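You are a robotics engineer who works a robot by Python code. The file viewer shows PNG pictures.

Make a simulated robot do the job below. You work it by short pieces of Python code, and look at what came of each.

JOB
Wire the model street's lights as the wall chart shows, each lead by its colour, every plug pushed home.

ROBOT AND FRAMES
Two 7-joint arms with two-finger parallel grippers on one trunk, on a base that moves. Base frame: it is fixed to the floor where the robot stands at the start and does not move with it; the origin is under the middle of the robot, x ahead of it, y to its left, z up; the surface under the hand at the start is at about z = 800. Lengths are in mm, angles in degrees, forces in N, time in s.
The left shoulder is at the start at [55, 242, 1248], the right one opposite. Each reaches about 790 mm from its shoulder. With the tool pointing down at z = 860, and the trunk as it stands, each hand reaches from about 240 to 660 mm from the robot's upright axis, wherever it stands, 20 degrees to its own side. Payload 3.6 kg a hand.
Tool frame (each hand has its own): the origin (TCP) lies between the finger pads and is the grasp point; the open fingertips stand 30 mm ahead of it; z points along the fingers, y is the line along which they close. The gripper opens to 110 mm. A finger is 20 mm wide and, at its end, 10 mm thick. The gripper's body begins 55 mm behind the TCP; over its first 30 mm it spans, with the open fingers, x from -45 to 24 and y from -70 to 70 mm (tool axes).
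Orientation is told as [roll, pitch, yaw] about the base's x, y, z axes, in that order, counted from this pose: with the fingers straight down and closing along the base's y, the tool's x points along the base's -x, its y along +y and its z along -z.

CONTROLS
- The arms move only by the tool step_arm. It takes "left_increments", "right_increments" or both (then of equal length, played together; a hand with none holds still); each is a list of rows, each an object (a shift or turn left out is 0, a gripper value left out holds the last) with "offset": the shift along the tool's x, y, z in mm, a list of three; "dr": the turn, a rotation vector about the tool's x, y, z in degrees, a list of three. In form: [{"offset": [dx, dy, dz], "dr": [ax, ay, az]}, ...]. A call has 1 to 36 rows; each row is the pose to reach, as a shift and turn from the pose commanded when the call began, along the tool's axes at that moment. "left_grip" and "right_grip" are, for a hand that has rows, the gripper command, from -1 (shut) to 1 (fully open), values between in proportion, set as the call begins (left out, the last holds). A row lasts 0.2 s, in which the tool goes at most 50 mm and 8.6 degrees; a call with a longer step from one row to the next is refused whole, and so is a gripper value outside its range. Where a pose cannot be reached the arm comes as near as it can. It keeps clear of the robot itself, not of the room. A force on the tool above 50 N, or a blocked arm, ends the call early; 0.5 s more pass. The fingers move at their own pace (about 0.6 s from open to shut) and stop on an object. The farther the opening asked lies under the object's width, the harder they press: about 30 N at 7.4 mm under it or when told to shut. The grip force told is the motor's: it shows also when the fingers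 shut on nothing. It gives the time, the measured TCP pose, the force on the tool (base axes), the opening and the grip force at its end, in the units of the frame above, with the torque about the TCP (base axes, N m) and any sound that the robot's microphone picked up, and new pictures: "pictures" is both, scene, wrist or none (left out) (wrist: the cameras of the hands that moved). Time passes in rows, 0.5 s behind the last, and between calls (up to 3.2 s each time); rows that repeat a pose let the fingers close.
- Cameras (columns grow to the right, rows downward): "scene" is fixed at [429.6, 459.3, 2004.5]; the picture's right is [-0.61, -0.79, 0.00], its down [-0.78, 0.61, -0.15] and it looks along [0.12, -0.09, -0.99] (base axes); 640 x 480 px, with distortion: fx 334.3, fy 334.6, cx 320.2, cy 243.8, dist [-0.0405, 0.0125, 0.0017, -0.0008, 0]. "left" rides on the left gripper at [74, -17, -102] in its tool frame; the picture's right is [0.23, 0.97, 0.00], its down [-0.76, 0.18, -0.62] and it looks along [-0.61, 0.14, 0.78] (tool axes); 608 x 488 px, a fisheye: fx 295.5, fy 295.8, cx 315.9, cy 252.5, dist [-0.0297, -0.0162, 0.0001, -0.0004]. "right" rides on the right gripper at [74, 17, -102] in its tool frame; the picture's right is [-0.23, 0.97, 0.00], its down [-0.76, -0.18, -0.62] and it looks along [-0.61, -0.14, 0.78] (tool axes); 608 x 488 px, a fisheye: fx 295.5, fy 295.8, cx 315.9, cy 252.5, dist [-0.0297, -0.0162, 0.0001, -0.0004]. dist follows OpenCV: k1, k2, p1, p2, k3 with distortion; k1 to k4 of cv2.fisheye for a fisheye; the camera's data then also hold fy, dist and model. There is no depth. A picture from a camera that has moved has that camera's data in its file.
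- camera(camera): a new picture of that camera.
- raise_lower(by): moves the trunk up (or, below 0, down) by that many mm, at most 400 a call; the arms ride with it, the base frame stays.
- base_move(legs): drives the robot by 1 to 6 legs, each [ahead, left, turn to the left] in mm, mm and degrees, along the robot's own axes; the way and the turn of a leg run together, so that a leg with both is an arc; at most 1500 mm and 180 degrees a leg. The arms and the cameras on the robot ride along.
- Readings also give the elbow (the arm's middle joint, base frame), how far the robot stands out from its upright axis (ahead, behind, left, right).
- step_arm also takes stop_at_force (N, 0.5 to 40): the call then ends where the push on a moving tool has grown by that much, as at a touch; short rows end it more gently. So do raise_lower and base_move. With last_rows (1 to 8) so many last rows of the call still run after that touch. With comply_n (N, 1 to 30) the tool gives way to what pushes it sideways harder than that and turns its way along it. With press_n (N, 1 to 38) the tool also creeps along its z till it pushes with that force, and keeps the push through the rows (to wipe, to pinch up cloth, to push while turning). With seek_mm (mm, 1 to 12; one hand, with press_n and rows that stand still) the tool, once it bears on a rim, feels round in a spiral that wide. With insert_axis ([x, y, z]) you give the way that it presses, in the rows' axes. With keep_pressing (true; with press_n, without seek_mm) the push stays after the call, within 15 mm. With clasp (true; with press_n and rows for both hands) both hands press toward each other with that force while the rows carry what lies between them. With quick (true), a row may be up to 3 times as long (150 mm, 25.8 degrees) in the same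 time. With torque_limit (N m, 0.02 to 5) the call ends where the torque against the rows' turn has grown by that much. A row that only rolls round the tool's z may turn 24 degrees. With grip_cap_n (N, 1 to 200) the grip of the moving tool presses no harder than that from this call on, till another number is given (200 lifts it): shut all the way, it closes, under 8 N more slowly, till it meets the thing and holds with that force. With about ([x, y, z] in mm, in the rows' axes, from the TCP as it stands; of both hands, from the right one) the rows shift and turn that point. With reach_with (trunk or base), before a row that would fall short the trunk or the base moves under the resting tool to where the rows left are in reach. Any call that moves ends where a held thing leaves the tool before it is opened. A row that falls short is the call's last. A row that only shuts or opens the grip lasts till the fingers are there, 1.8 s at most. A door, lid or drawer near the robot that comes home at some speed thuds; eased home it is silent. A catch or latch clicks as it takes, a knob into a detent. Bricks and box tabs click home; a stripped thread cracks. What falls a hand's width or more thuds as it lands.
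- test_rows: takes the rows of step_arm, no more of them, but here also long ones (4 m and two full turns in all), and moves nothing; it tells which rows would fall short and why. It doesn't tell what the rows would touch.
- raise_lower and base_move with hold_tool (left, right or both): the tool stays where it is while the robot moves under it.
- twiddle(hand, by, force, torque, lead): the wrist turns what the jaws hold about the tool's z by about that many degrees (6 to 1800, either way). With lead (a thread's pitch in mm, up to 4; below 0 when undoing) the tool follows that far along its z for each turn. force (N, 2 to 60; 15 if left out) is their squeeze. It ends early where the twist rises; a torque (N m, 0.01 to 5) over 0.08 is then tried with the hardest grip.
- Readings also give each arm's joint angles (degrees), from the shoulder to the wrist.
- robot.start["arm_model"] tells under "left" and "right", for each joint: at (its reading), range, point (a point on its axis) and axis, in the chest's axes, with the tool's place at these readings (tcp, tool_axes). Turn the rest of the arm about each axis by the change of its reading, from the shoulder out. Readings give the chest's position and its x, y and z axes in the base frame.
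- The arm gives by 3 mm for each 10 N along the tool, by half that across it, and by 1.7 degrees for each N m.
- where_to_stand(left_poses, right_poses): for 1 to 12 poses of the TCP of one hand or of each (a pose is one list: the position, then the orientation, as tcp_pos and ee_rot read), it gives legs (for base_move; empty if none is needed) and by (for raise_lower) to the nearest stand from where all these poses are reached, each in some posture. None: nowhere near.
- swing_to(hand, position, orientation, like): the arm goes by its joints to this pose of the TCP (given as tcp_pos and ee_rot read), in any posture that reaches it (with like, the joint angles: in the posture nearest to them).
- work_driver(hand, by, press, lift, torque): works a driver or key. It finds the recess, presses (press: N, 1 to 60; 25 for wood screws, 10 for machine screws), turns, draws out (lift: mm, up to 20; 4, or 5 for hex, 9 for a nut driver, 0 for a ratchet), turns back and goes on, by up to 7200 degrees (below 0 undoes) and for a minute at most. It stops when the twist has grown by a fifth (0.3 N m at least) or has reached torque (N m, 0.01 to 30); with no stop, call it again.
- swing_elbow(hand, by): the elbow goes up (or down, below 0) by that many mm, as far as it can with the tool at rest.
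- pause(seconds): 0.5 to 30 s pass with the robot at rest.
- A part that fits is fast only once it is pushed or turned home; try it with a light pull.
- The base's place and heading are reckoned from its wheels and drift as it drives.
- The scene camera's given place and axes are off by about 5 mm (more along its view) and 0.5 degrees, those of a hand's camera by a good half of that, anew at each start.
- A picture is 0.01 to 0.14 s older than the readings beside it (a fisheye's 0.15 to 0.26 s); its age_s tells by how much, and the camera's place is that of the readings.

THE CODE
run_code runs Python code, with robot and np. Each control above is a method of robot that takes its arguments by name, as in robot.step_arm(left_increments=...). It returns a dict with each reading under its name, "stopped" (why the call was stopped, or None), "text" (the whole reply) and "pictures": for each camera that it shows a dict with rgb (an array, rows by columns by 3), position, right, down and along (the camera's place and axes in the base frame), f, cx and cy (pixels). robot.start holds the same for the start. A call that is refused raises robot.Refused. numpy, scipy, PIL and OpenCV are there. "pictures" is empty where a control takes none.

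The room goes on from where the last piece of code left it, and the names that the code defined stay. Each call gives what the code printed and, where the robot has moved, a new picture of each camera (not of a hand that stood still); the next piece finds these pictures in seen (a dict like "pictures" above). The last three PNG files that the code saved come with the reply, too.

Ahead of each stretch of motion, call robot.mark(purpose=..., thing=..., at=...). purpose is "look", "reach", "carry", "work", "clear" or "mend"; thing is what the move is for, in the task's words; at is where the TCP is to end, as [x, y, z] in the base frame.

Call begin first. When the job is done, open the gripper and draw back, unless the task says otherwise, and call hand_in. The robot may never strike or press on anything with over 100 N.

Request:
begin()

```text
The code runs in /workdir/runs/start0.
time_s: 0.0
left_tcp_pos: [303.9, 373.9, 1167.8]
left_ee_rot: [0.0, 0.0, 0.1]
left_contact_force: [0.3, -0.9, 0.6]
left_ft_torque: [-0.01, -0.04, 0.01]
left_width: 109.7
left_gripper_force: 0.0
left_joint angles: [63.8, 85.0, -32.0, 131.0, 163.9, -145.1, 105.6]
left_elbow: [104.9, 550.7, 1246.1]
right_tcp_pos: [411.1, 14.8, 1108.3]
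right_ee_rot: [0.0, -0.1, 0.0]
right_contact_force: [-0.3, -1.1, 0.3]
right_ft_torque: [0.03, 0.0, -0.01]
right_width: 110.1
right_gripper_force: 0.0
right_joint angles: [110.9, 10.0, -98.2, 96.8, -106.2, 99.9, -125.9]
right_elbow: [356.3, -262.9, 1328.6]
trunk travel left (down, up): [-363.0, 400.0]
robot x, y, heading: [-6.6, -2.0, -0.0]
stands out: [471.0, 271.0, 620.0, 322.0]
chest position: [35.4, -0.7, 1251.1]
chest axes: [[0.9953, 0.0, -0.0972], [0.0, 1.0, -0.0002], [0.0972, 0.0002, 0.9953]]
at 0 s; pictures: scene, right, left
```

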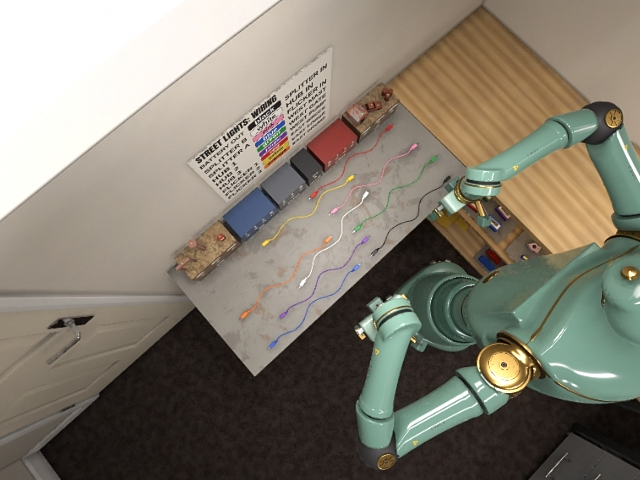

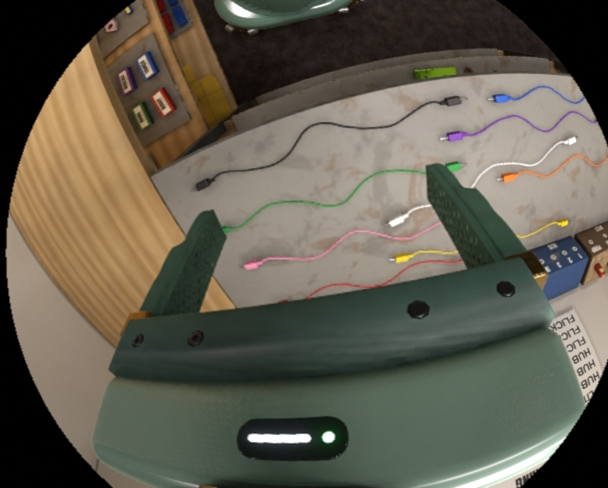

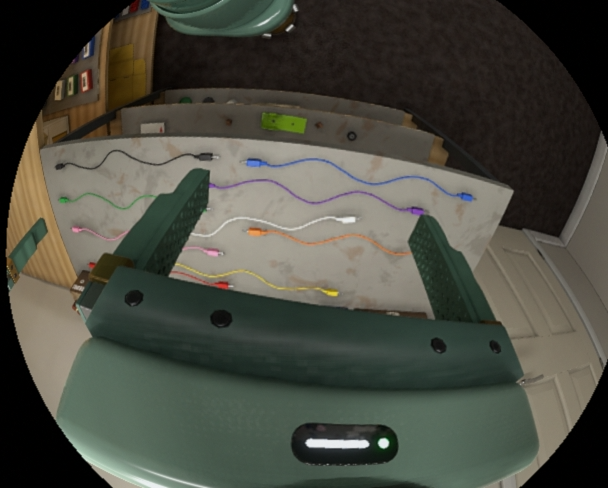

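```python
import numpy as np, cv2, os
from PIL import Image
print(os.getcwd())
s=robot.start
print(s.keys())
for k,v in s['pictures'].items():
    print(k,{a:(b if a!='rgb' else b.shape) for a,b in v.items()})
print(s['arm_model'])
def crop(img,x0,y0,x1,y1,sc,name):
    im=Image.fromarray(img[y0:y1,x0:x1]).resize((int((x1-x0)*sc),int((y1-y0)*sc)),Image.LANCZOS); im.save(name)
sc=s['pictures']['scene']['rgb']
crop(sc,160,30,480,390,3.5,'a.png')
im=Image.fromarray(sc).resize((640*6,480*6),Image.LANCZOS).rotate(-38,center=(270*6,150*6),resample=Image.BICUBIC).crop((150*6,70*6,400*6,260*6)); im.save('b.png')
```

```text
/workdir/runs/start0
dict_keys(['stopped', 'text', 'time_s', 'left_tcp_pos', 'left_ee_rot', 'left_contact_force', 'left_ft_torque', 'left_width', 'left_gripper_force', 'left_joint angles', 'left_elbow', 'right_tcp_pos', 'right_ee_rot', 'right_contact_force', 'right_ft_torque', 'right_width', 'right_gripper_force', 'right_joint angles', 'right_elbow', 'trunk travel left (down, up)', 'robot x, y, heading', 'stands out', 'chest position', 'chest axes', 'pictures', 'arm_model'])
scene {'position': array([ 429.6,  459.3, 2004.5]), 'right': array([-0.612 , -0.7908,  0.    ]), 'down': array([-0.7823,  0.6054, -0.1463]), 'along': array([ 0.1157, -0.0895, -0.9892]), 'f': 334.3, 'cx': 320.2, 'cy': 243.8, 'fy': 334.6, 'dist': array([-0.0405,  0.0125,  0.0017, -0.0008,  0.    ]), 'model': 'radial', 'age_s': 0.026, 'rgb': (480, 640, 3)}
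right {'position': array([ 338.4,   33.5, 1211.4]), 'right': array([ 0.2267,  0.9739, -0.0012]), 'down': array([ 0.7624, -0.1767,  0.6225]), 'along': array([ 0.6061, -0.1421, -0.7826]), 'f': 295.5, 'cx': 315.9, 'cy': 252.5, 'fy': 295.8, 'dist': array([-0.0297, -0.0162,  0.0001, -0.0004]), 'model': 'fisheye', 'age_s': 0.235, 'rgb': (488, 608, 3)}
left {'position': array([ 230.8,  356.7, 1270. ]), 'right': array([-0.2273,  0.9738, -0.001 ]), 'down': array([0.7617, 0.1785, 0.6228]), 'along': array([ 0.6067,  0.1408, -0.7824]), 'f': 295.5, 'cx': 315.9, 'cy': 252.5, 'fy': 295.8, 'dist': array([-0.0297, -0.0162,  0.0001, -0.0004]), 'model': 'fisheye', 'age_s': 0.179, 'rgb': (488, 608, 3)}
{'left': {'at': [63.79, 85.0, -31.95, 131.04, 163.86, -145.11, 105.64], 'range': [[-66.0, 170.0], [-23.0, 147.0], [-147.0, 147.0], [2.0, 144.0], [-164.0, 164.0], [-164.0, 164.0], [-172.0, 172.0]], 'point': [[19.4, 173.4, 0.3], [19.4, 241.5, 0.3], [26.8, 334.7, -3.3], [68.5, 550.9, 3.8], [140.7, 508.5, 52.1], [255.8, 373.5, 135.1], [261.2, 373.6, 80.4]], 'axis': [[0.0, -1.0, -0.0002], [0.4413, -0.0002, 0.8973], [-0.0781, -0.9962, 0.0382], [0.5249, -0.0737, -0.8479], [-0.5879, 0.689, -0.4239], [-0.8788, 0.2324, 0.4167], [-0.0973, -0.0003, 0.9953]], 'slides': [False, False, False, False, False, False, False], 'tcp': [274.3, 373.6, -54.0], 'tool_axes': [[-0.9953, -0.0011, -0.0973], [-0.0011, 1.0, 0.0002], [0.0973, 0.0003, -0.9953]]}, 'right': {'at': [110.94, 10.0, -98.17, 96.78, -106.25, 99.88, -125.93], 'range': [[-66.0, 170.0], [-23.0, 147.0], [-147.0, 147.0], [2.0, 144.0], [-164.0, 164.0], [-164.0, 164.0], [-172.0, 172.0]], 'point': [[19.5, -173.9, 0.2], [19.5, -242.0, 0.2], [105.5, -258.2, 33.1], [312.5, -267.7, 108.0], [349.2, -178.3, 107.6], [369.1, 15.3, 85.7], [374.4, 15.3, 31.0]], 'axis':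 [[0.0, -1.0, -0.0002], [0.3578, 0.0002, -0.9338], [0.9196, -0.1736, 0.3523], [-0.3311, 0.1397, 0.9332], [0.1013, 0.9885, -0.1121], [-0.6491, 0.5083, -0.566], [0.0974, 0.0002, -0.9952]], 'slides': [False, False, False, False, False, False, False], 'tcp': [387.6, 15.4, -103.4], 'tool_axes': [[-0.9952, 0.0001, -0.0974], [0.0001, 1.0, 0.0002], [0.0974, 0.0002, -0.9952]]}}
at 0 s; pictures: a.png, b.png
```

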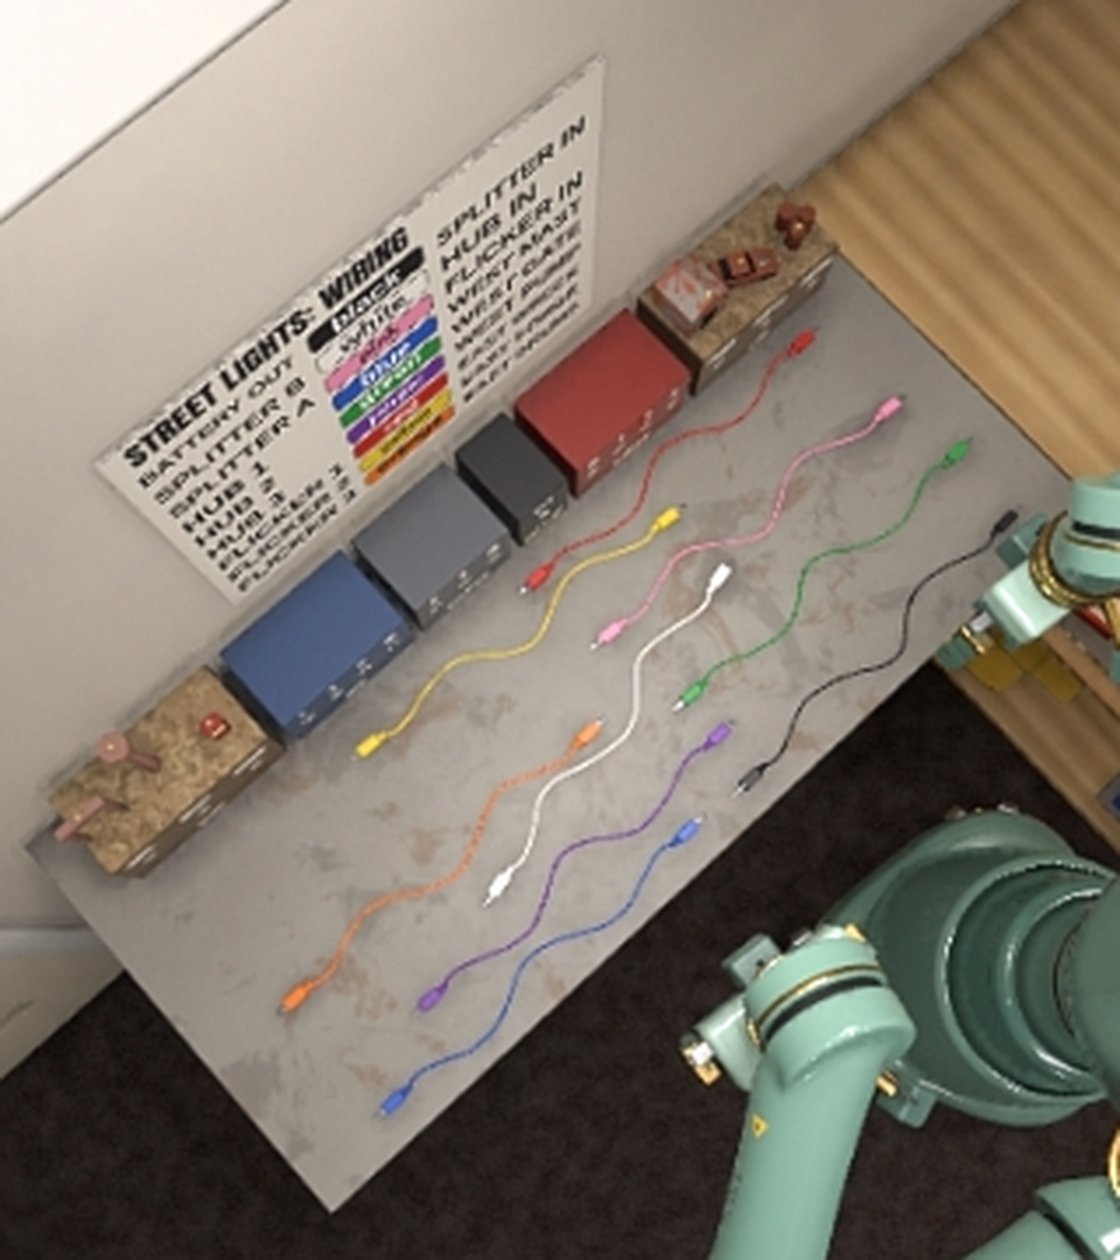

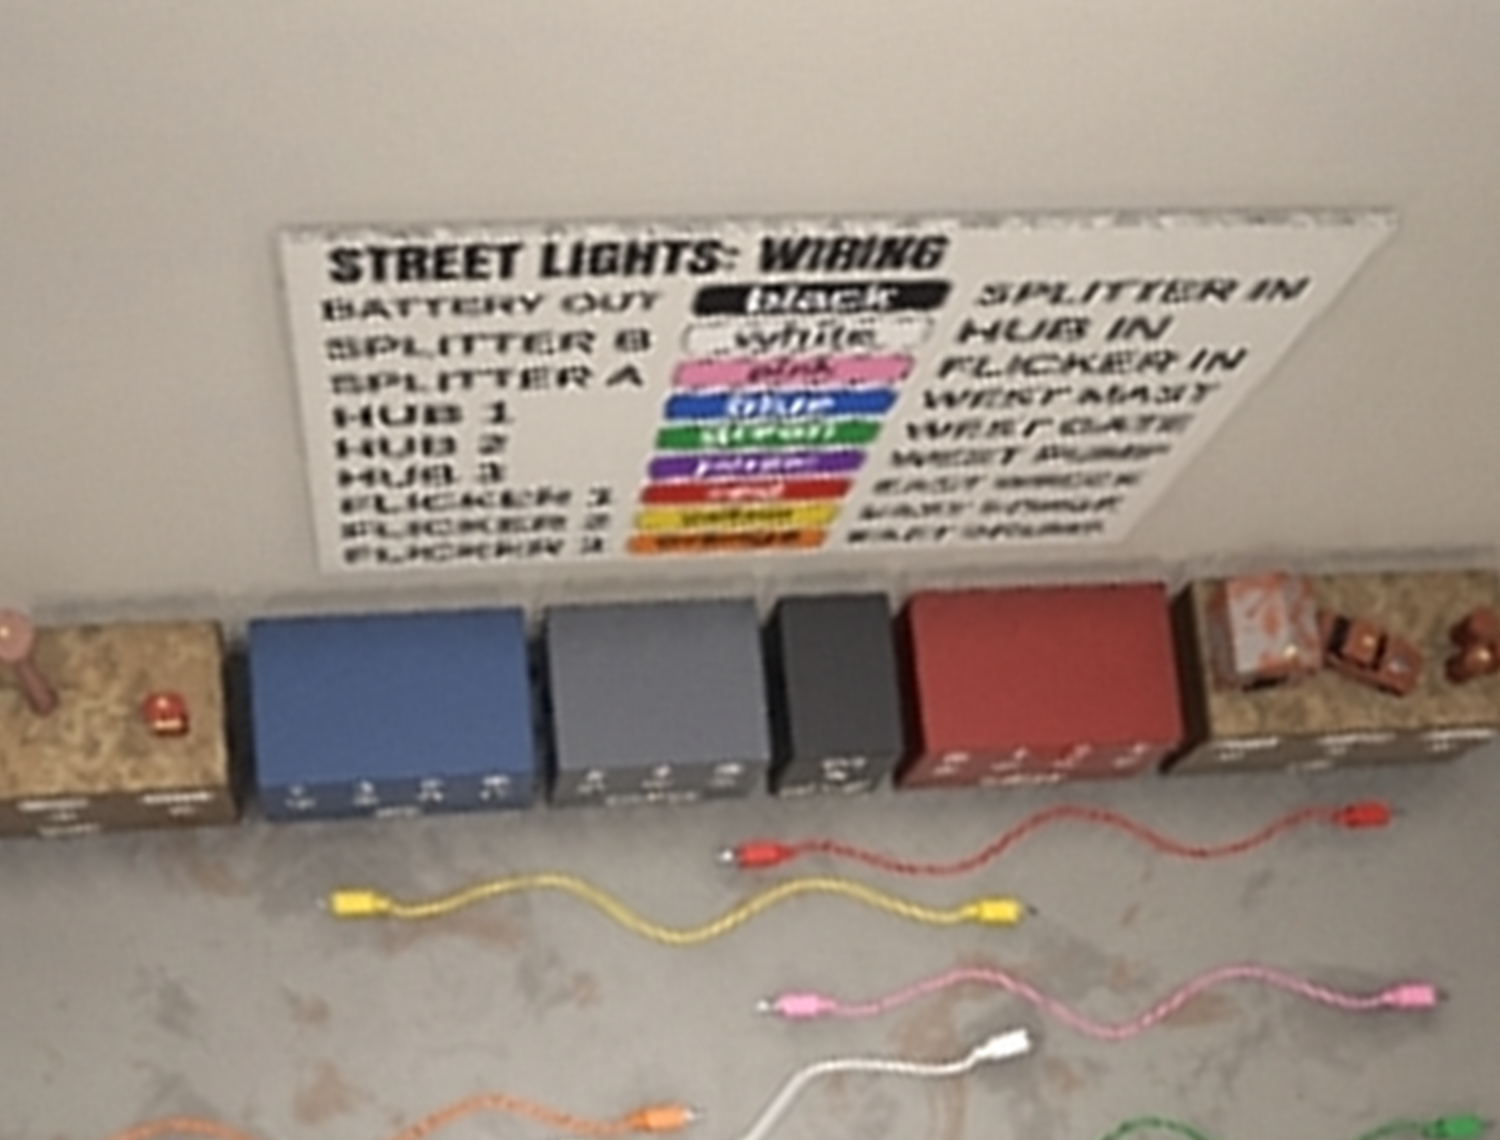

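```python
from scipy.spatial.transform import Rotation as Rot
def camR(c): 
    M=np.array([c['right'],c['down'],c['along']],float).T
    U,_,Vt=np.linalg.svd(M); return U@Vt
def proj(c,P):
    P=np.atleast_2d(np.array(P,float)); q=(P-c['position'])@camR(c)
    d=c['dist']
    if c['model']=='fisheye':
        r=np.hypot(q[:,0],q[:,1]); th=np.arctan2(r,q[:,2])
        td=th*(1+d[0]*th**2+d[1]*th**4+d[2]*th**6+d[3]*th**8)
        td=np.where(th>1.55,10,td)
        k=td/np.maximum(r,1e-9); x=q[:,0]*k; y=q[:,1]*k
    else:
        a=q[:,0]/q[:,2]; b=q[:,1]/q[:,2]; r2=a*a+b*b
        k=1+d[0]*r2+d[1]*r2**2+d[4]*r2**3
        x=a*k+2*d[2]*a*b+d[3]*(r2+2*a*a); y=b*k+d[2]*(r2+2*b*b)+2*d[3]*a*b
    return np.stack([c['f']*x+c['cx'],c['fy']*y+c['cy']],1)
def ray(c,uv):
    uv=np.atleast_2d(np.array(uv,float)); d=c['dist']
    x=(uv[:,0]-c['cx'])/c['f']; y=(uv[:,1]-c['cy'])/c['fy']
    if c['model']=='fisheye':
        td=np.hypot(x,y); th=td.copy()
        for _ in range(30):
            f=th*(1+d[0]*th**2+d[1]*th**4+d[2]*th**6+d[3]*th**8)-td
            fp=1+3*d[0]*th**2+5*d[1]*th**4+7*d[2]*th**6+9*d[3]*th**8
            th=th-f/fp
        k=np.sin(th)/np.maximum(td,1e-12)
        q=np.stack([x*k,y*k,np.cos(th)],1)
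    else:
        K=np.array([[c['f'],0,c['cx']],[0,c['fy'],c['cy']],[0,0,1]])
        p=cv2.undistortPoints(uv.reshape(-1,1,2),K,np.array(d)).reshape(-1,2)
        q=np.c_[p,np.ones(len(p))]; q/=np.linalg.norm(q,axis=1)[:,None]
    return q@camR(c).T
def hit(c,uv,val,ax=2):
    r=ray(c,uv); t=(val-c['position'][ax])/r[:,ax]
    return c['position']+r*t[:,None]
def tri(obs):
    A=np.zeros((3,3)); b=np.zeros(3)
    for c,uv in obs:
        r=ray(c,uv)[0]; M=np.eye(3)-np.outer(r,r); A+=M; b+=M@c['position']
    P=np.linalg.solve(A,b)
    return P,[np.round(proj(c,P)[0]-uv,1) for c,uv in obs]
def warp(c,P,shape):
    uv=proj(c,P.reshape(-1,3)).astype(np.float32).reshape(shape+(2,))
    return cv2.remap(c['rgb'],uv[...,0],uv[...,1],cv2.INTER_CUBIC)
def top(c,z,x0,x1,y0,y1,sc,name=None,grid=50):
    xs=np.arange(x1,x0,-1/sc); ys=np.arange(y1,y0,-1/sc)
    X,Y=np.meshgrid(xs,ys,indexing='ij'); P=np.stack([X,Y,np.full_like(X,z)],-1)
    im=warp(c,P,X.shape).copy()
    if grid:
        ov=im.copy()
        for x in np.arange(np.ceil(x0/grid)*grid,x1,grid):
            r=int(round((x1-x)*sc)); cv2.line(ov,(0,r),(im.shape[1],r),(0,255,255),1); cv2.putText(im,str(int(x)),(2,r-2),0,0.45,(255,255,0),1);cv2.putText(ov,str(int(x)),(2,r-2),0,0.45,(255,255,0),1)
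        for y in np.arange(np.ceil(y0/grid)*grid,y1,grid):
            r=int(round((y1-y)*sc)); cv2.line(ov,(r,0),(r,im.shape[0]),(0,255,255),1); cv2.putText(im,str(int(y)),(r+2,12),0,0.45,(255,255,0),1);cv2.putText(ov,str(int(y)),(r+2,12),0,0.45,(255,255,0),1)
        im=cv2.addWeighted(im,0.75,ov,0.25,0)
    if name: Image.fromarray(im).save(name)
    return im
def front(c,x,y0,y1,z0,z1,sc,name=None,grid=50):
    zs=np.arange(z1,z0,-1/sc); ys=np.arange(y1,y0,-1/sc)
    Z,Y=np.meshgrid(zs,ys,indexing='ij'); P=np.stack([np.full_like(Z,x),Y,Z],-1)
    im=warp(c,P,Z.shape).copy()
    if grid:
        ov=im.copy()
        for z in np.arange(np.ceil(z0/grid)*grid,z1,grid):
            r=int(round((z1-z)*sc)); cv2.line(ov,(0,r),(im.shape[1],r),(0,255,255),1)
            for I in (im,ov): cv2.putText(I,str(int(z)),(2,r-2),0,0.45,(255,255,0),1)
        for y in np.arange(np.ceil(y0/grid)*grid,y1,grid):
            r=int(round((y1-y)*sc)); cv2.line(ov,(r,0),(r,im.shape[0]),(0,255,255),1)
            for I in (im,ov): cv2.putText(I,str(int(y)),(r+2,12),0,0.45,(255,255,0),1)
        im=cv2.addWeighted(im,0.75,ov,0.25,0)
    if name: Image.fromarray(im).save(name)
    return im
S0=s['pictures']
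top(S0['scene'],805,250,950,-350,850,1.4,'a.png')
top(S0['left'],805,250,950,-350,850,1.4,'b.png')
top(S0['right'],805,250,950,-350,850,1.4,'c.png')
```

```text
at 0 s; pictures: a.png, b.png, c.png
```

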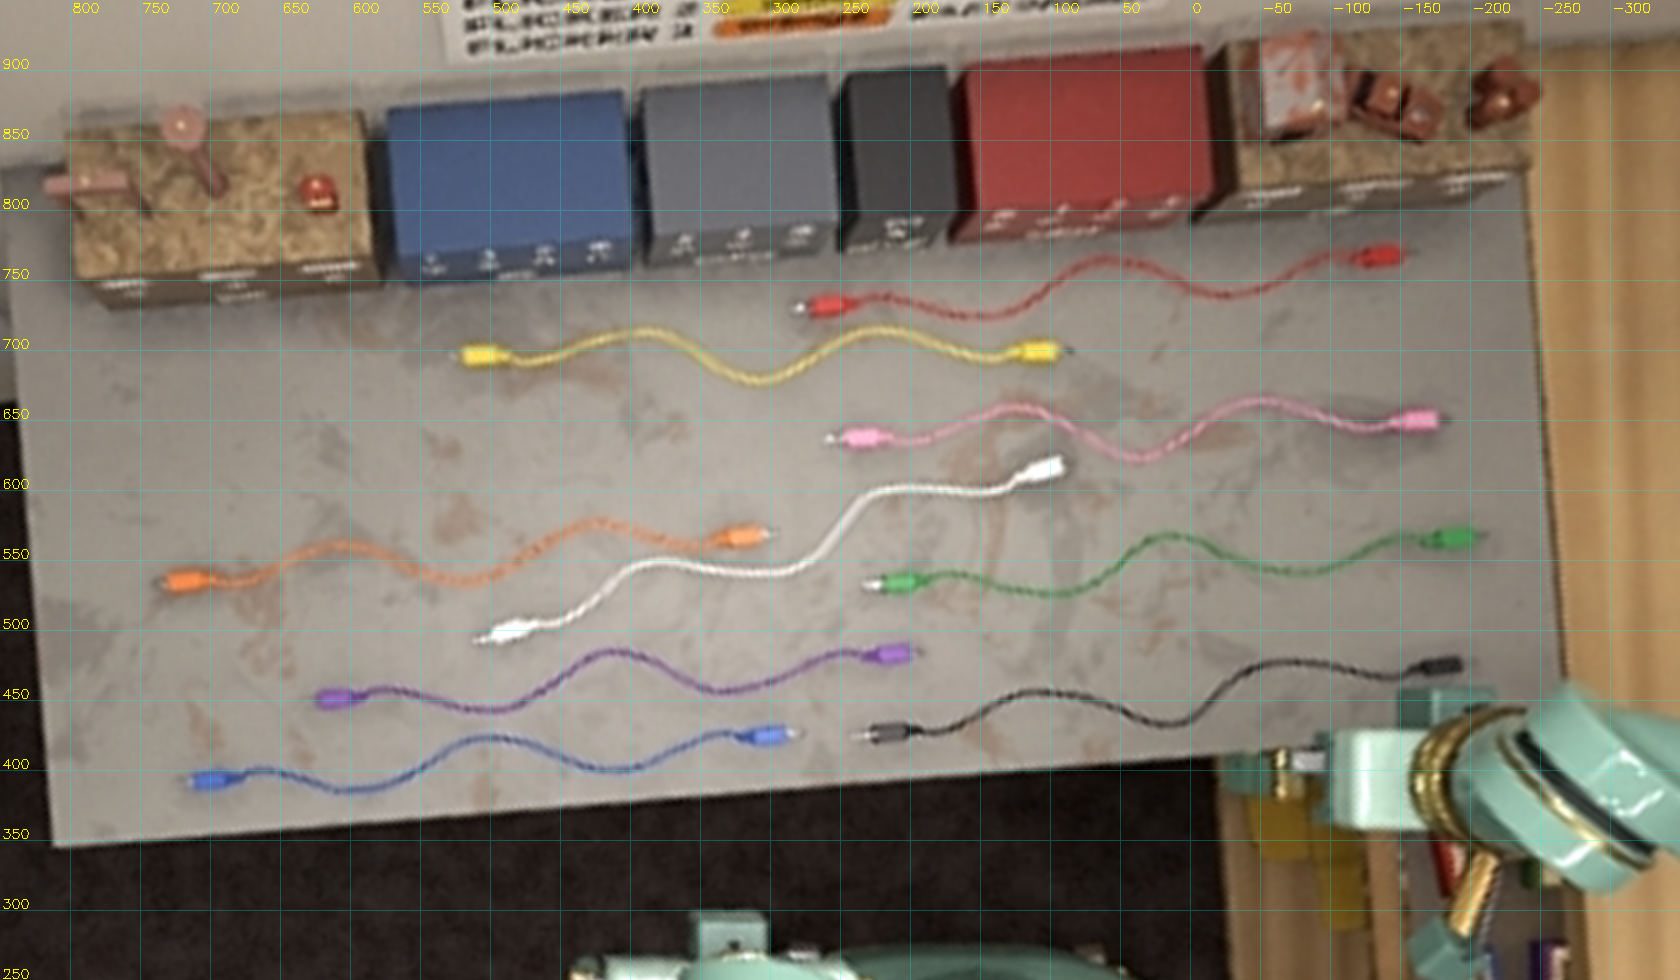

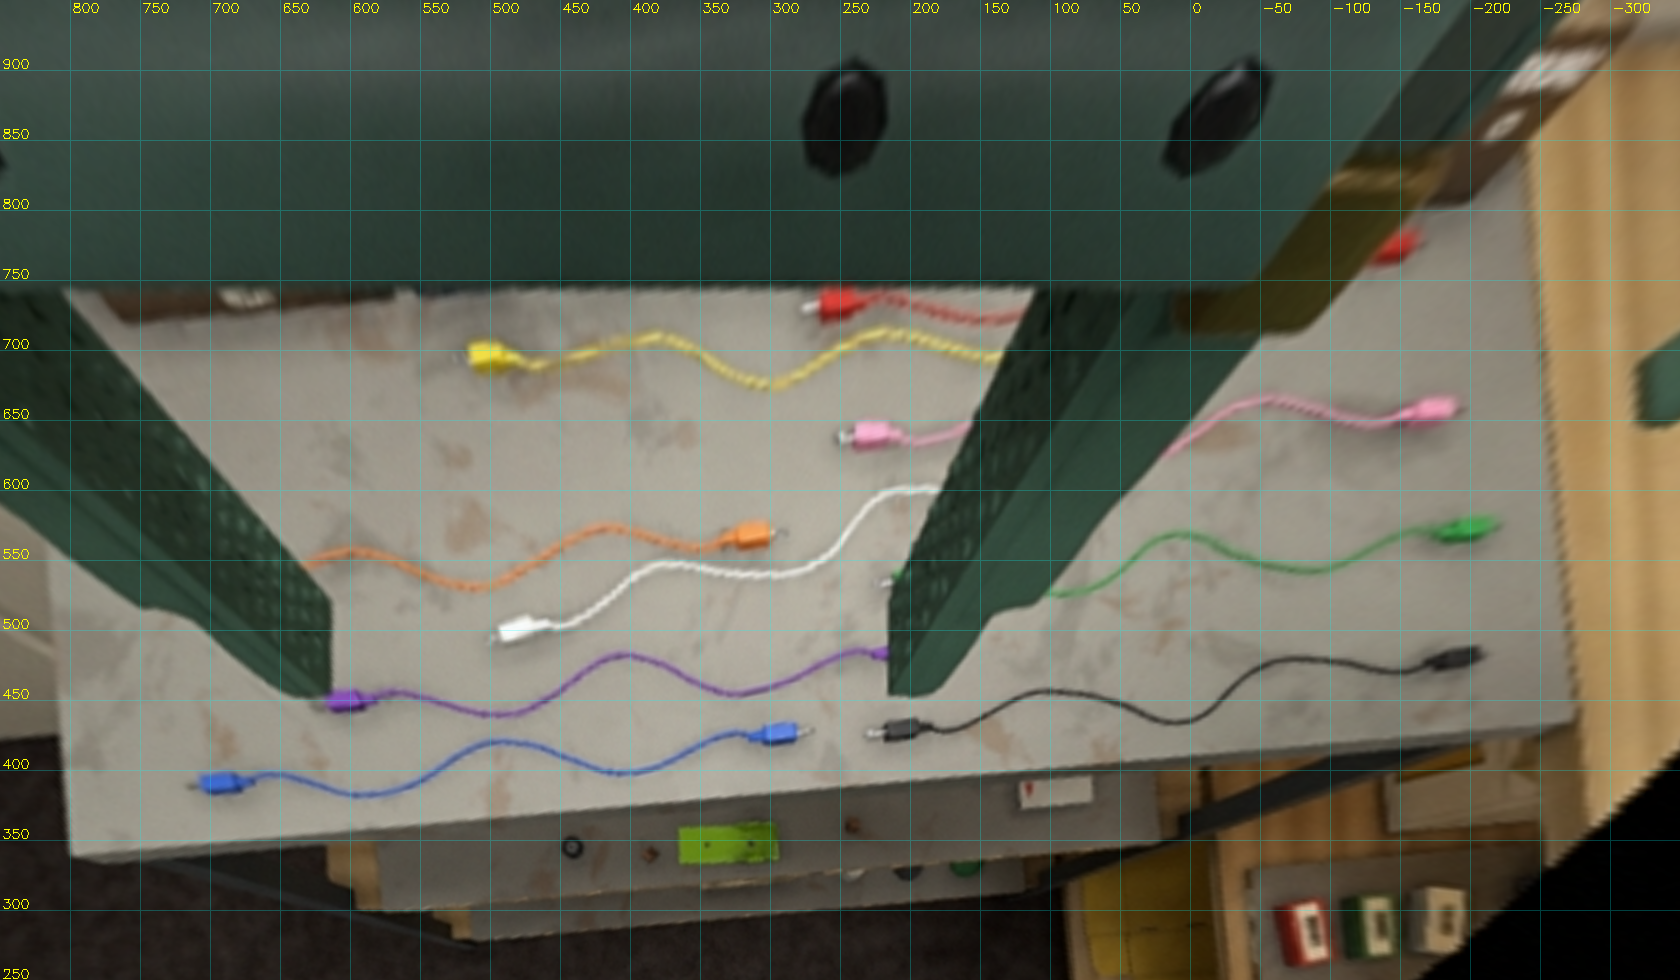

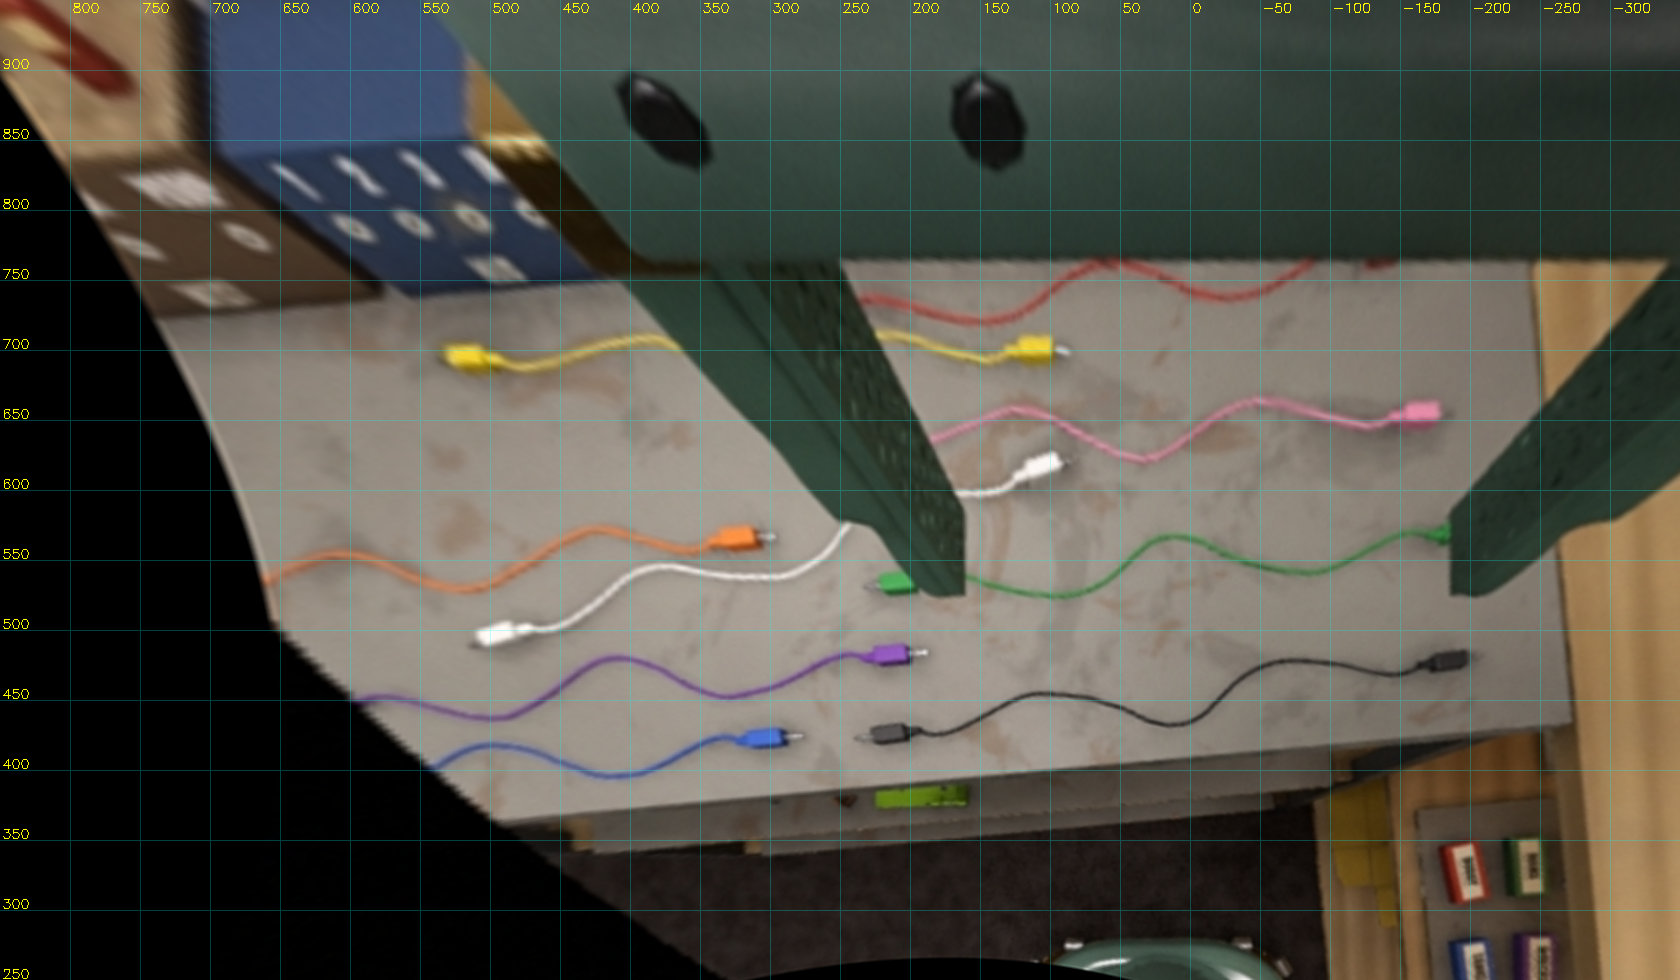

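```python
import time
R0=np.diag([-1.,1,-1])
def RE(e): return Rot.from_euler('xyz',e,degrees=True).as_matrix()@R0
def ER(R): return Rot.from_matrix(R@R0).as_euler('xyz',degrees=True)
AM=s['arm_model']
def fk(h,q,full=False):
    m=AM[h]; R=np.eye(3); t=np.zeros(3); pts=[]; axs=[]
    for i in range(7):
        a=np.array(m['axis'][i]); a/=np.linalg.norm(a); p=np.array(m['point'][i])
        pts.append(R@p+t); axs.append(R@a)
        Ri=Rot.from_rotvec(a*np.radians(q[i]-m['at'][i])).as_matrix()
        t=R@(p-Ri@p)+t; R=R@Ri
    P=R@np.array(m['tcp'])+t; RT=R@np.array(m['tool_axes']).T
    return (P,RT,np.array(pts),np.array(axs)) if full else (P,RT)
print(s['chest axes'], s['chest position'])
C=np.array(s['chest axes']).T; cp=np.array(s['chest position'])
for h in ('left','right'):
    P,RT=fk(h,AM[h]['at']); print(C@P+cp, np.round(C@RT,3))
    P,RT,pts,axs=fk(h,[0]*7,True); print(np.round(P),np.round(RT,2),np.round(pts),np.round(axs,2))
def pose(x,y,z,yaw,tilt=20): return [x,y,z,0,-tilt,yaw]
print(RE([0,-20,0]))
for L,Rr in [([pose(731,250,830,94)],[pose(768,-127,830,-86)]),
             ([pose(731,250,830,94),pose(760,100,870,4.7)],[pose(768,-127,830,-86),pose(778,-110,870,4.7)]),
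             ([pose(392,690,830,94)],[pose(425,310,830,-86)])]:
    print(robot.where_to_stand(left_poses=L,right_poses=Rr))
```

```text
[[0.9953, 0.0, -0.0972], [0.0, 1.0, -0.0002], [0.0972, 0.0002, 0.9953]] [35.4, -0.7, 1251.1]
[ 303.16199  372.8892  1170.61712] [[-1.    -0.001  0.   ]
 [-0.001  1.     0.   ]
 [-0.     0.    -1.   ]]
[  19.  242. -790.] [[-1. -0.  0.]
 [-0.  1.  0.]
 [-0.  0. -1.]] [[  19.  173.    0.]
 [  19.  241.    0.]
 [  19.  241.  -93.]
 [  49.  242. -312.]
 [  19.  242. -404.]
 [  19.  242. -600.]
 [  19.  242. -655.]] [[ 0.   -1.   -0.  ]
 [ 1.   -0.    0.  ]
 [-0.   -0.    1.  ]
 [-0.   -1.   -0.  ]
 [-0.   -0.    1.  ]
 [-0.   -0.87  0.5 ]
 [-0.   -0.    1.  ]]
[ 411.1278    14.67932 1110.50818] [[-1.  0.  0.]
 [ 0.  1.  0.]
 [-0. -0. -1.]]
[  20. -242. -790.] [[-1.  0.  0.]
 [ 0.  1.  0.]
 [-0.  0. -1.]] [[  20. -174.    0.]
 [  20. -242.    0.]
 [  20. -242.  -93.]
 [  49. -242. -312.]
 [  20. -242. -404.]
 [  20. -242. -600.]
 [  20. -242. -655.]] [[ 0.   -1.   -0.  ]
 [-1.    0.   -0.  ]
 [ 0.    0.   -1.  ]
 [-0.   -1.   -0.  ]
 [ 0.    0.   -1.  ]
 [ 0.   -0.87 -0.5 ]
 [ 0.    0.   -1.  ]]
[[-0.93969262  0.          0.34202014]
 [ 0.          1.          0.        ]
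 [-0.34202014  0.         -0.93969262]]
{'stopped': None, 'text': 'legs: [[75.0, 75.0, 0.0]]\nby: -300.0', 'legs': [[75.0, 75.0, 0.0]], 'by': -300.0, 'pictures': {}}
{'stopped': None, 'text': 'legs: [[75.0, 0.0, 0.0]]\nby: -300.0', 'legs': [[75.0, 0.0, 0.0]], 'by': -300.0, 'pictures': {}}
{'stopped': None, 'text': 'legs: [[75.0, 225.0, 0.0]]\nby: -200.0', 'legs': [[75.0, 225.0, 0.0]], 'by': -200.0, 'pictures': {}}
at 0 s; pictures: scene
```

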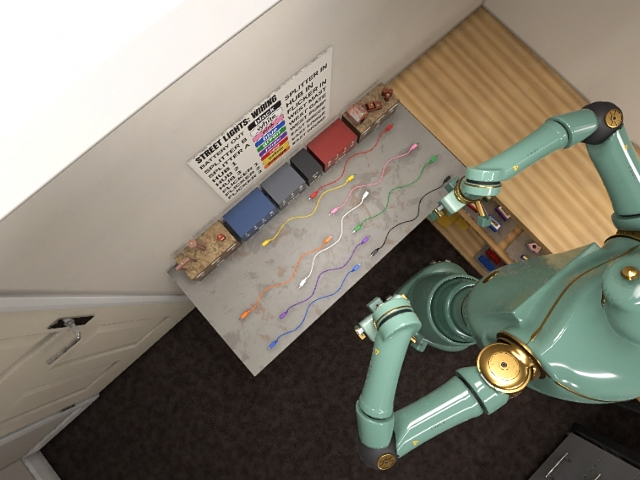

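```python
from scipy.optimize import least_squares
RNG=np.array(AM['left']['range'])
def ik(h,P,R,q0,C,cp,w=0.02,lim=True):
    Pc=C.T@(np.array(P)-cp); Rc=C.T@R
    def f(q):
        p,r=fk(h,q)
        return np.r_[p-Pc,200*Rot.from_matrix(r@Rc.T).as_rotvec(),w*(q-q0)]
    b=(RNG[:,0],RNG[:,1]) if lim else (-np.inf,np.inf)
    r=least_squares(f,np.clip(q0,RNG[:,0]+1,RNG[:,1]-1),bounds=b)
    el=C@fk(h,r.x,True)[2][3]+cp
    return r.x,np.linalg.norm(r.fun[:6]),el
def chest(x,y,z,pitch): return Rot.from_euler('y',pitch,degrees=True).as_matrix(),np.array([x,y,z])
Cc,cc=chest(170,0,1000,15)
for name,q0 in (('A',np.array([80,50,-70,80,-106,100,-126.])),('B',np.array([64,70,-32,100,150,-145,105.]))):
    for (x,y,z,yaw) in [(730,200,830,94),(730,200,930,50),(760,100,870,5),(760,-50,870,5),(760,300,870,5),(600,200,830,94),(420,200,830,94)]:
        q,e,el=ik('left',[x,y,z],RE([0,-20,yaw]),q0,Cc,cc)
        print(name,(x,y,z,yaw),np.round(q),round(e,1),np.round(el))
top(S0['scene'],200,-400,600,-500,500,0.9,'a.png',grid=100)
top(S0['right'],800,-100,900,-600,400,0.9,'b.png',grid=100)
top(S0['scene'],800,-300,900,-700,400,0.9,'c.png',grid=100)
```

```text
A (730, 200, 830, 94) [ 111.   16.  -99.   57. -140.  125.  -91.] 0.0 [ 496.  299. 1021.]
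A (730, 200, 930, 50) [ 122.   24.  -97.   72. -136.  119. -125.] 0.0 [ 474.  342. 1078.]
A (760, 100, 870, 5) [ 112.   16.  -91.   68. -131.   99. -153.] 0.0 [ 494.  302. 1031.]
A (760, -50, 870, 5) [ 112.  -13.  -93.   35. -128.   97. -155.] 0.0 [ 484.  141. 1030.]
A (760, 300, 870, 5) [ 109.   42.  -87.   75. -130.   97. -171.] 0.0 [ 440.  427. 1016.]
A (600, 200, 830, 94) [ 110.   33.  -94.  100. -144.  136.  -71.] 0.0 [ 465.  389. 1018.]
A (420, 200, 830, 94) [ 103.   41.  -85.  140. -143.  148.  -45.] 0.0 [444. 424. 991.]
B (730, 200, 830, 94) [ 116.   14. -111.   57.  134. -116.  172.] 0.0 [ 494.  292. 1044.]
B (730, 200, 930, 50) [ 103.   21.  -65.   72.  122. -152.  153.] 0.0 [ 489.  330. 1000.]
B (760, 100, 870, 5) [  92.   10.  -54.   68.   92. -127.   93.] 0.0 [496. 274. 941.]
B (760, -50, 870, 5) [ 104.  -15.  -68.   35.   90. -109.   86.] 0.1 [ 484.  136. 1000.]
B (760, 300, 870, 5) [  85.   32.  -42.   75.   95. -127.   74.] 0.0 [454. 392. 922.]
B (600, 200, 830, 94) [ 146.   13. -146.  100.  144.  -78.  172.] 0.1 [ 436.  296. 1180.]
B (420, 200, 830, 94) [ 170.    2. -147.  137.  151.  -54.  172.] 33.7 [ 343.  234. 1268.]
at 0 s; pictures: a.png, b.png, c.png
```

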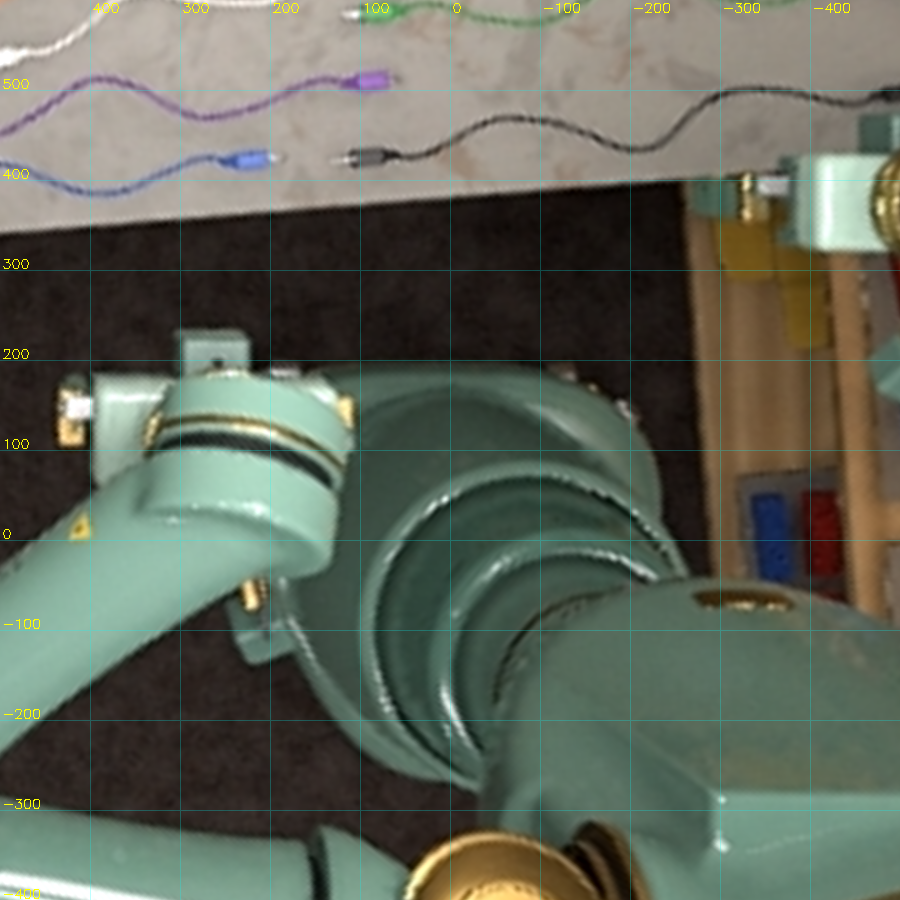

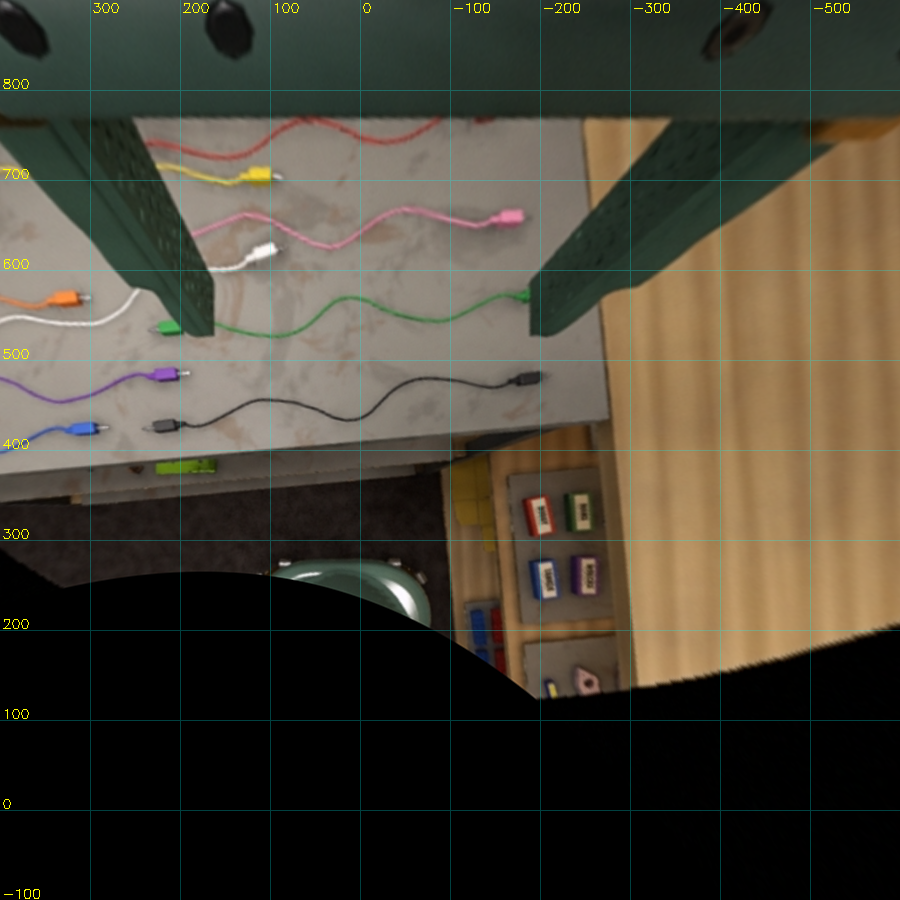

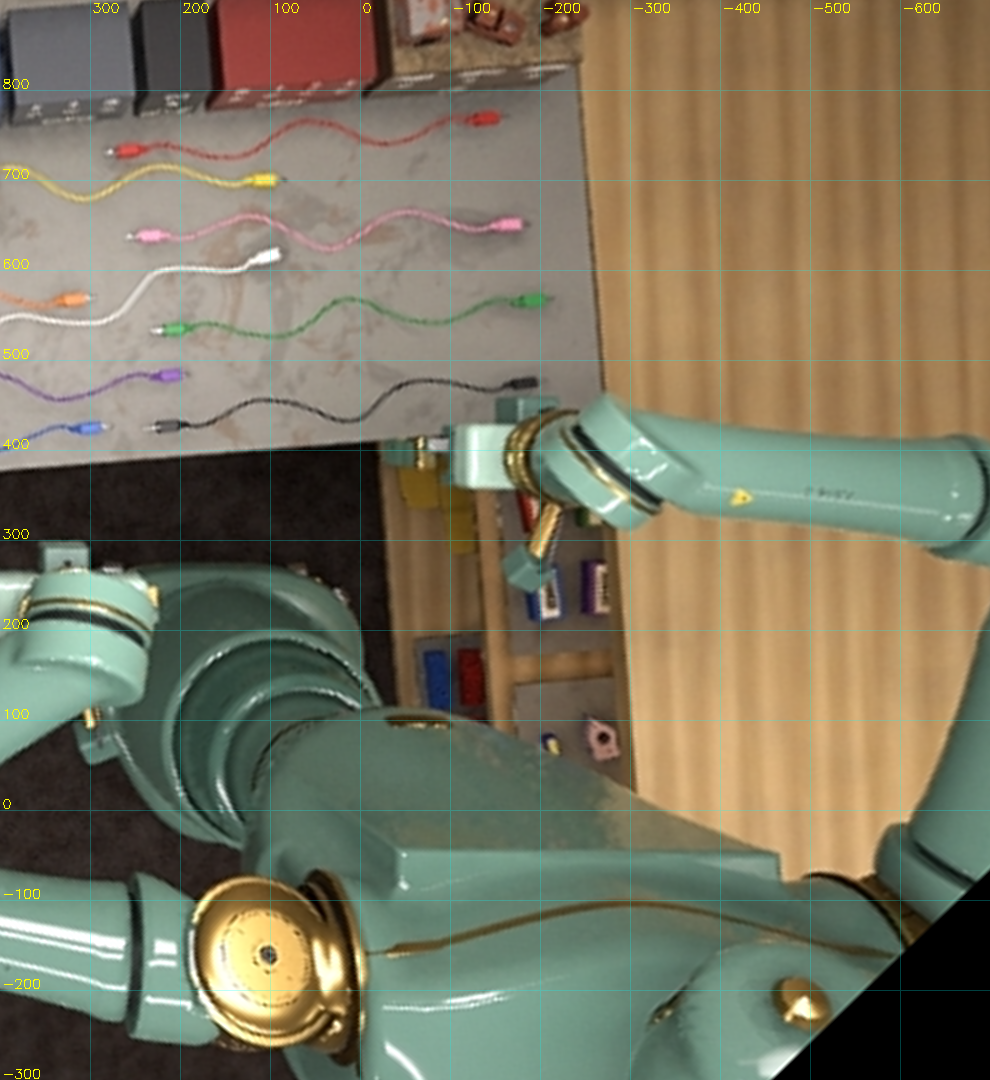

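```python
for x in range(560,820,20):
    r=robot.where_to_stand(right_poses=[pose(x,-300,830,-90)])
    print(x,r['legs'],r['by'])
def rows_for(P0,R0_,poses):
    out=[]
    for P,R in poses:
        out.append({'offset':[float(v) for v in R0_.T@(np.array(P)-P0)],'dr':[float(v) for v in np.degrees(Rot.from_matrix(R0_.T@R).as_rotvec())]})
    return out
for x in (600,650,700,750):
    r=robot.test_rows(right_increments=rows_for(np.array(s['right_tcp_pos']),RE(s['right_ee_rot']),[([x,-300,830],RE([0,-20,-86]))]))
    print(x,r['text'])
```

```text
560 [] -200.0
580 [] -200.0
600 [] -200.0
620 [[75.0, 0.0, 0.0]] -100.0
640 [] -300.0
660 [[75.0, 0.0, 0.0]] -200.0
680 [[75.0, 0.0, 0.0]] -200.0
700 [[75.0, 0.0, 0.0]] -300.0
720 [[75.0, 0.0, 0.0]] -300.0
740 [[75.0, 0.0, 0.0], [0.0, 0.0, 15.0]] -200.0
760 [[75.0, 0.0, 0.0], [0.0, 0.0, 15.0]] -300.0
780 [[75.0, 0.0, 0.0], [0.0, 0.0, 15.0]] -300.0
800 [[75.0, 0.0, 0.0], [0.0, 0.0, 30.0]] -300.0
600 every row is in reach
650 right hand would fall short: row 1 (row 1: the arm is stretched; short by 46.0 mm and 8.0 degrees; the last pose is in reach with the trunk moved by -150.0 mm; with reach_with the robot looks for a place from which the rows are in reach)
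700 right hand would fall short: row 1 (row 1: the arm is stretched; short by 105.0 mm and 18.0 degrees; the last pose is in reach with the trunk moved by -250.0 mm; with reach_with the robot looks for a place from which the rows are in reach)
750 right hand would fall short: row 1 (row 1: the arm is stretched; short by 163.0 mm and 26.0 degrees; the last pose is in reach with the trunk moved by -250.0 mm; with reach_with the robot looks for a place from which the rows are in reach)
at 0 s; pictures: scene
```

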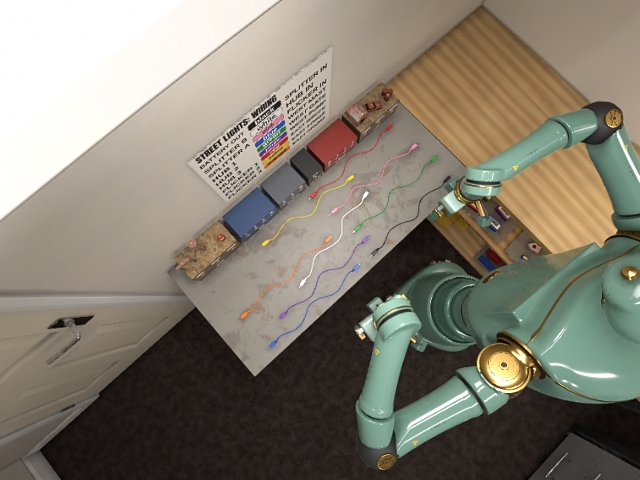

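```python
ims=[robot.camera(camera='scene')['pictures']['scene'] for _ in range(6)]
SC0=dict(ims[0]); SC0['rgb']=np.mean([i['rgb'] for i in ims],0).astype(np.uint8)
src=np.float32([[95/3.5+160,465/3.5+30],[605/3.5+160,55/3.5+30],[590/3.5+160,332/3.5+30],[232/3.5+160,603/3.5+30]])-0.35
dst=np.float32([[20,20],[1180,20],[1180,720],[20,720]])
H=cv2.getPerspectiveTransform(src,dst)
Image.fromarray(cv2.warpPerspective(SC0['rgb'],H,(1200,740),flags=cv2.INTER_CUBIC)).save('a.png')
print(robot.camera(camera='scene')['time_s'])
```

```text
Traceback (most recent call last):
  File "code6", line 8, in <module>
    print(robot.camera(camera='scene')['time_s'])
          ~~~~~~~~~~~~~~~~~~~~~~~~~~~~^^^^^^^^^^
KeyError: 'time_s'
at 0 s; pictures: a.png
```

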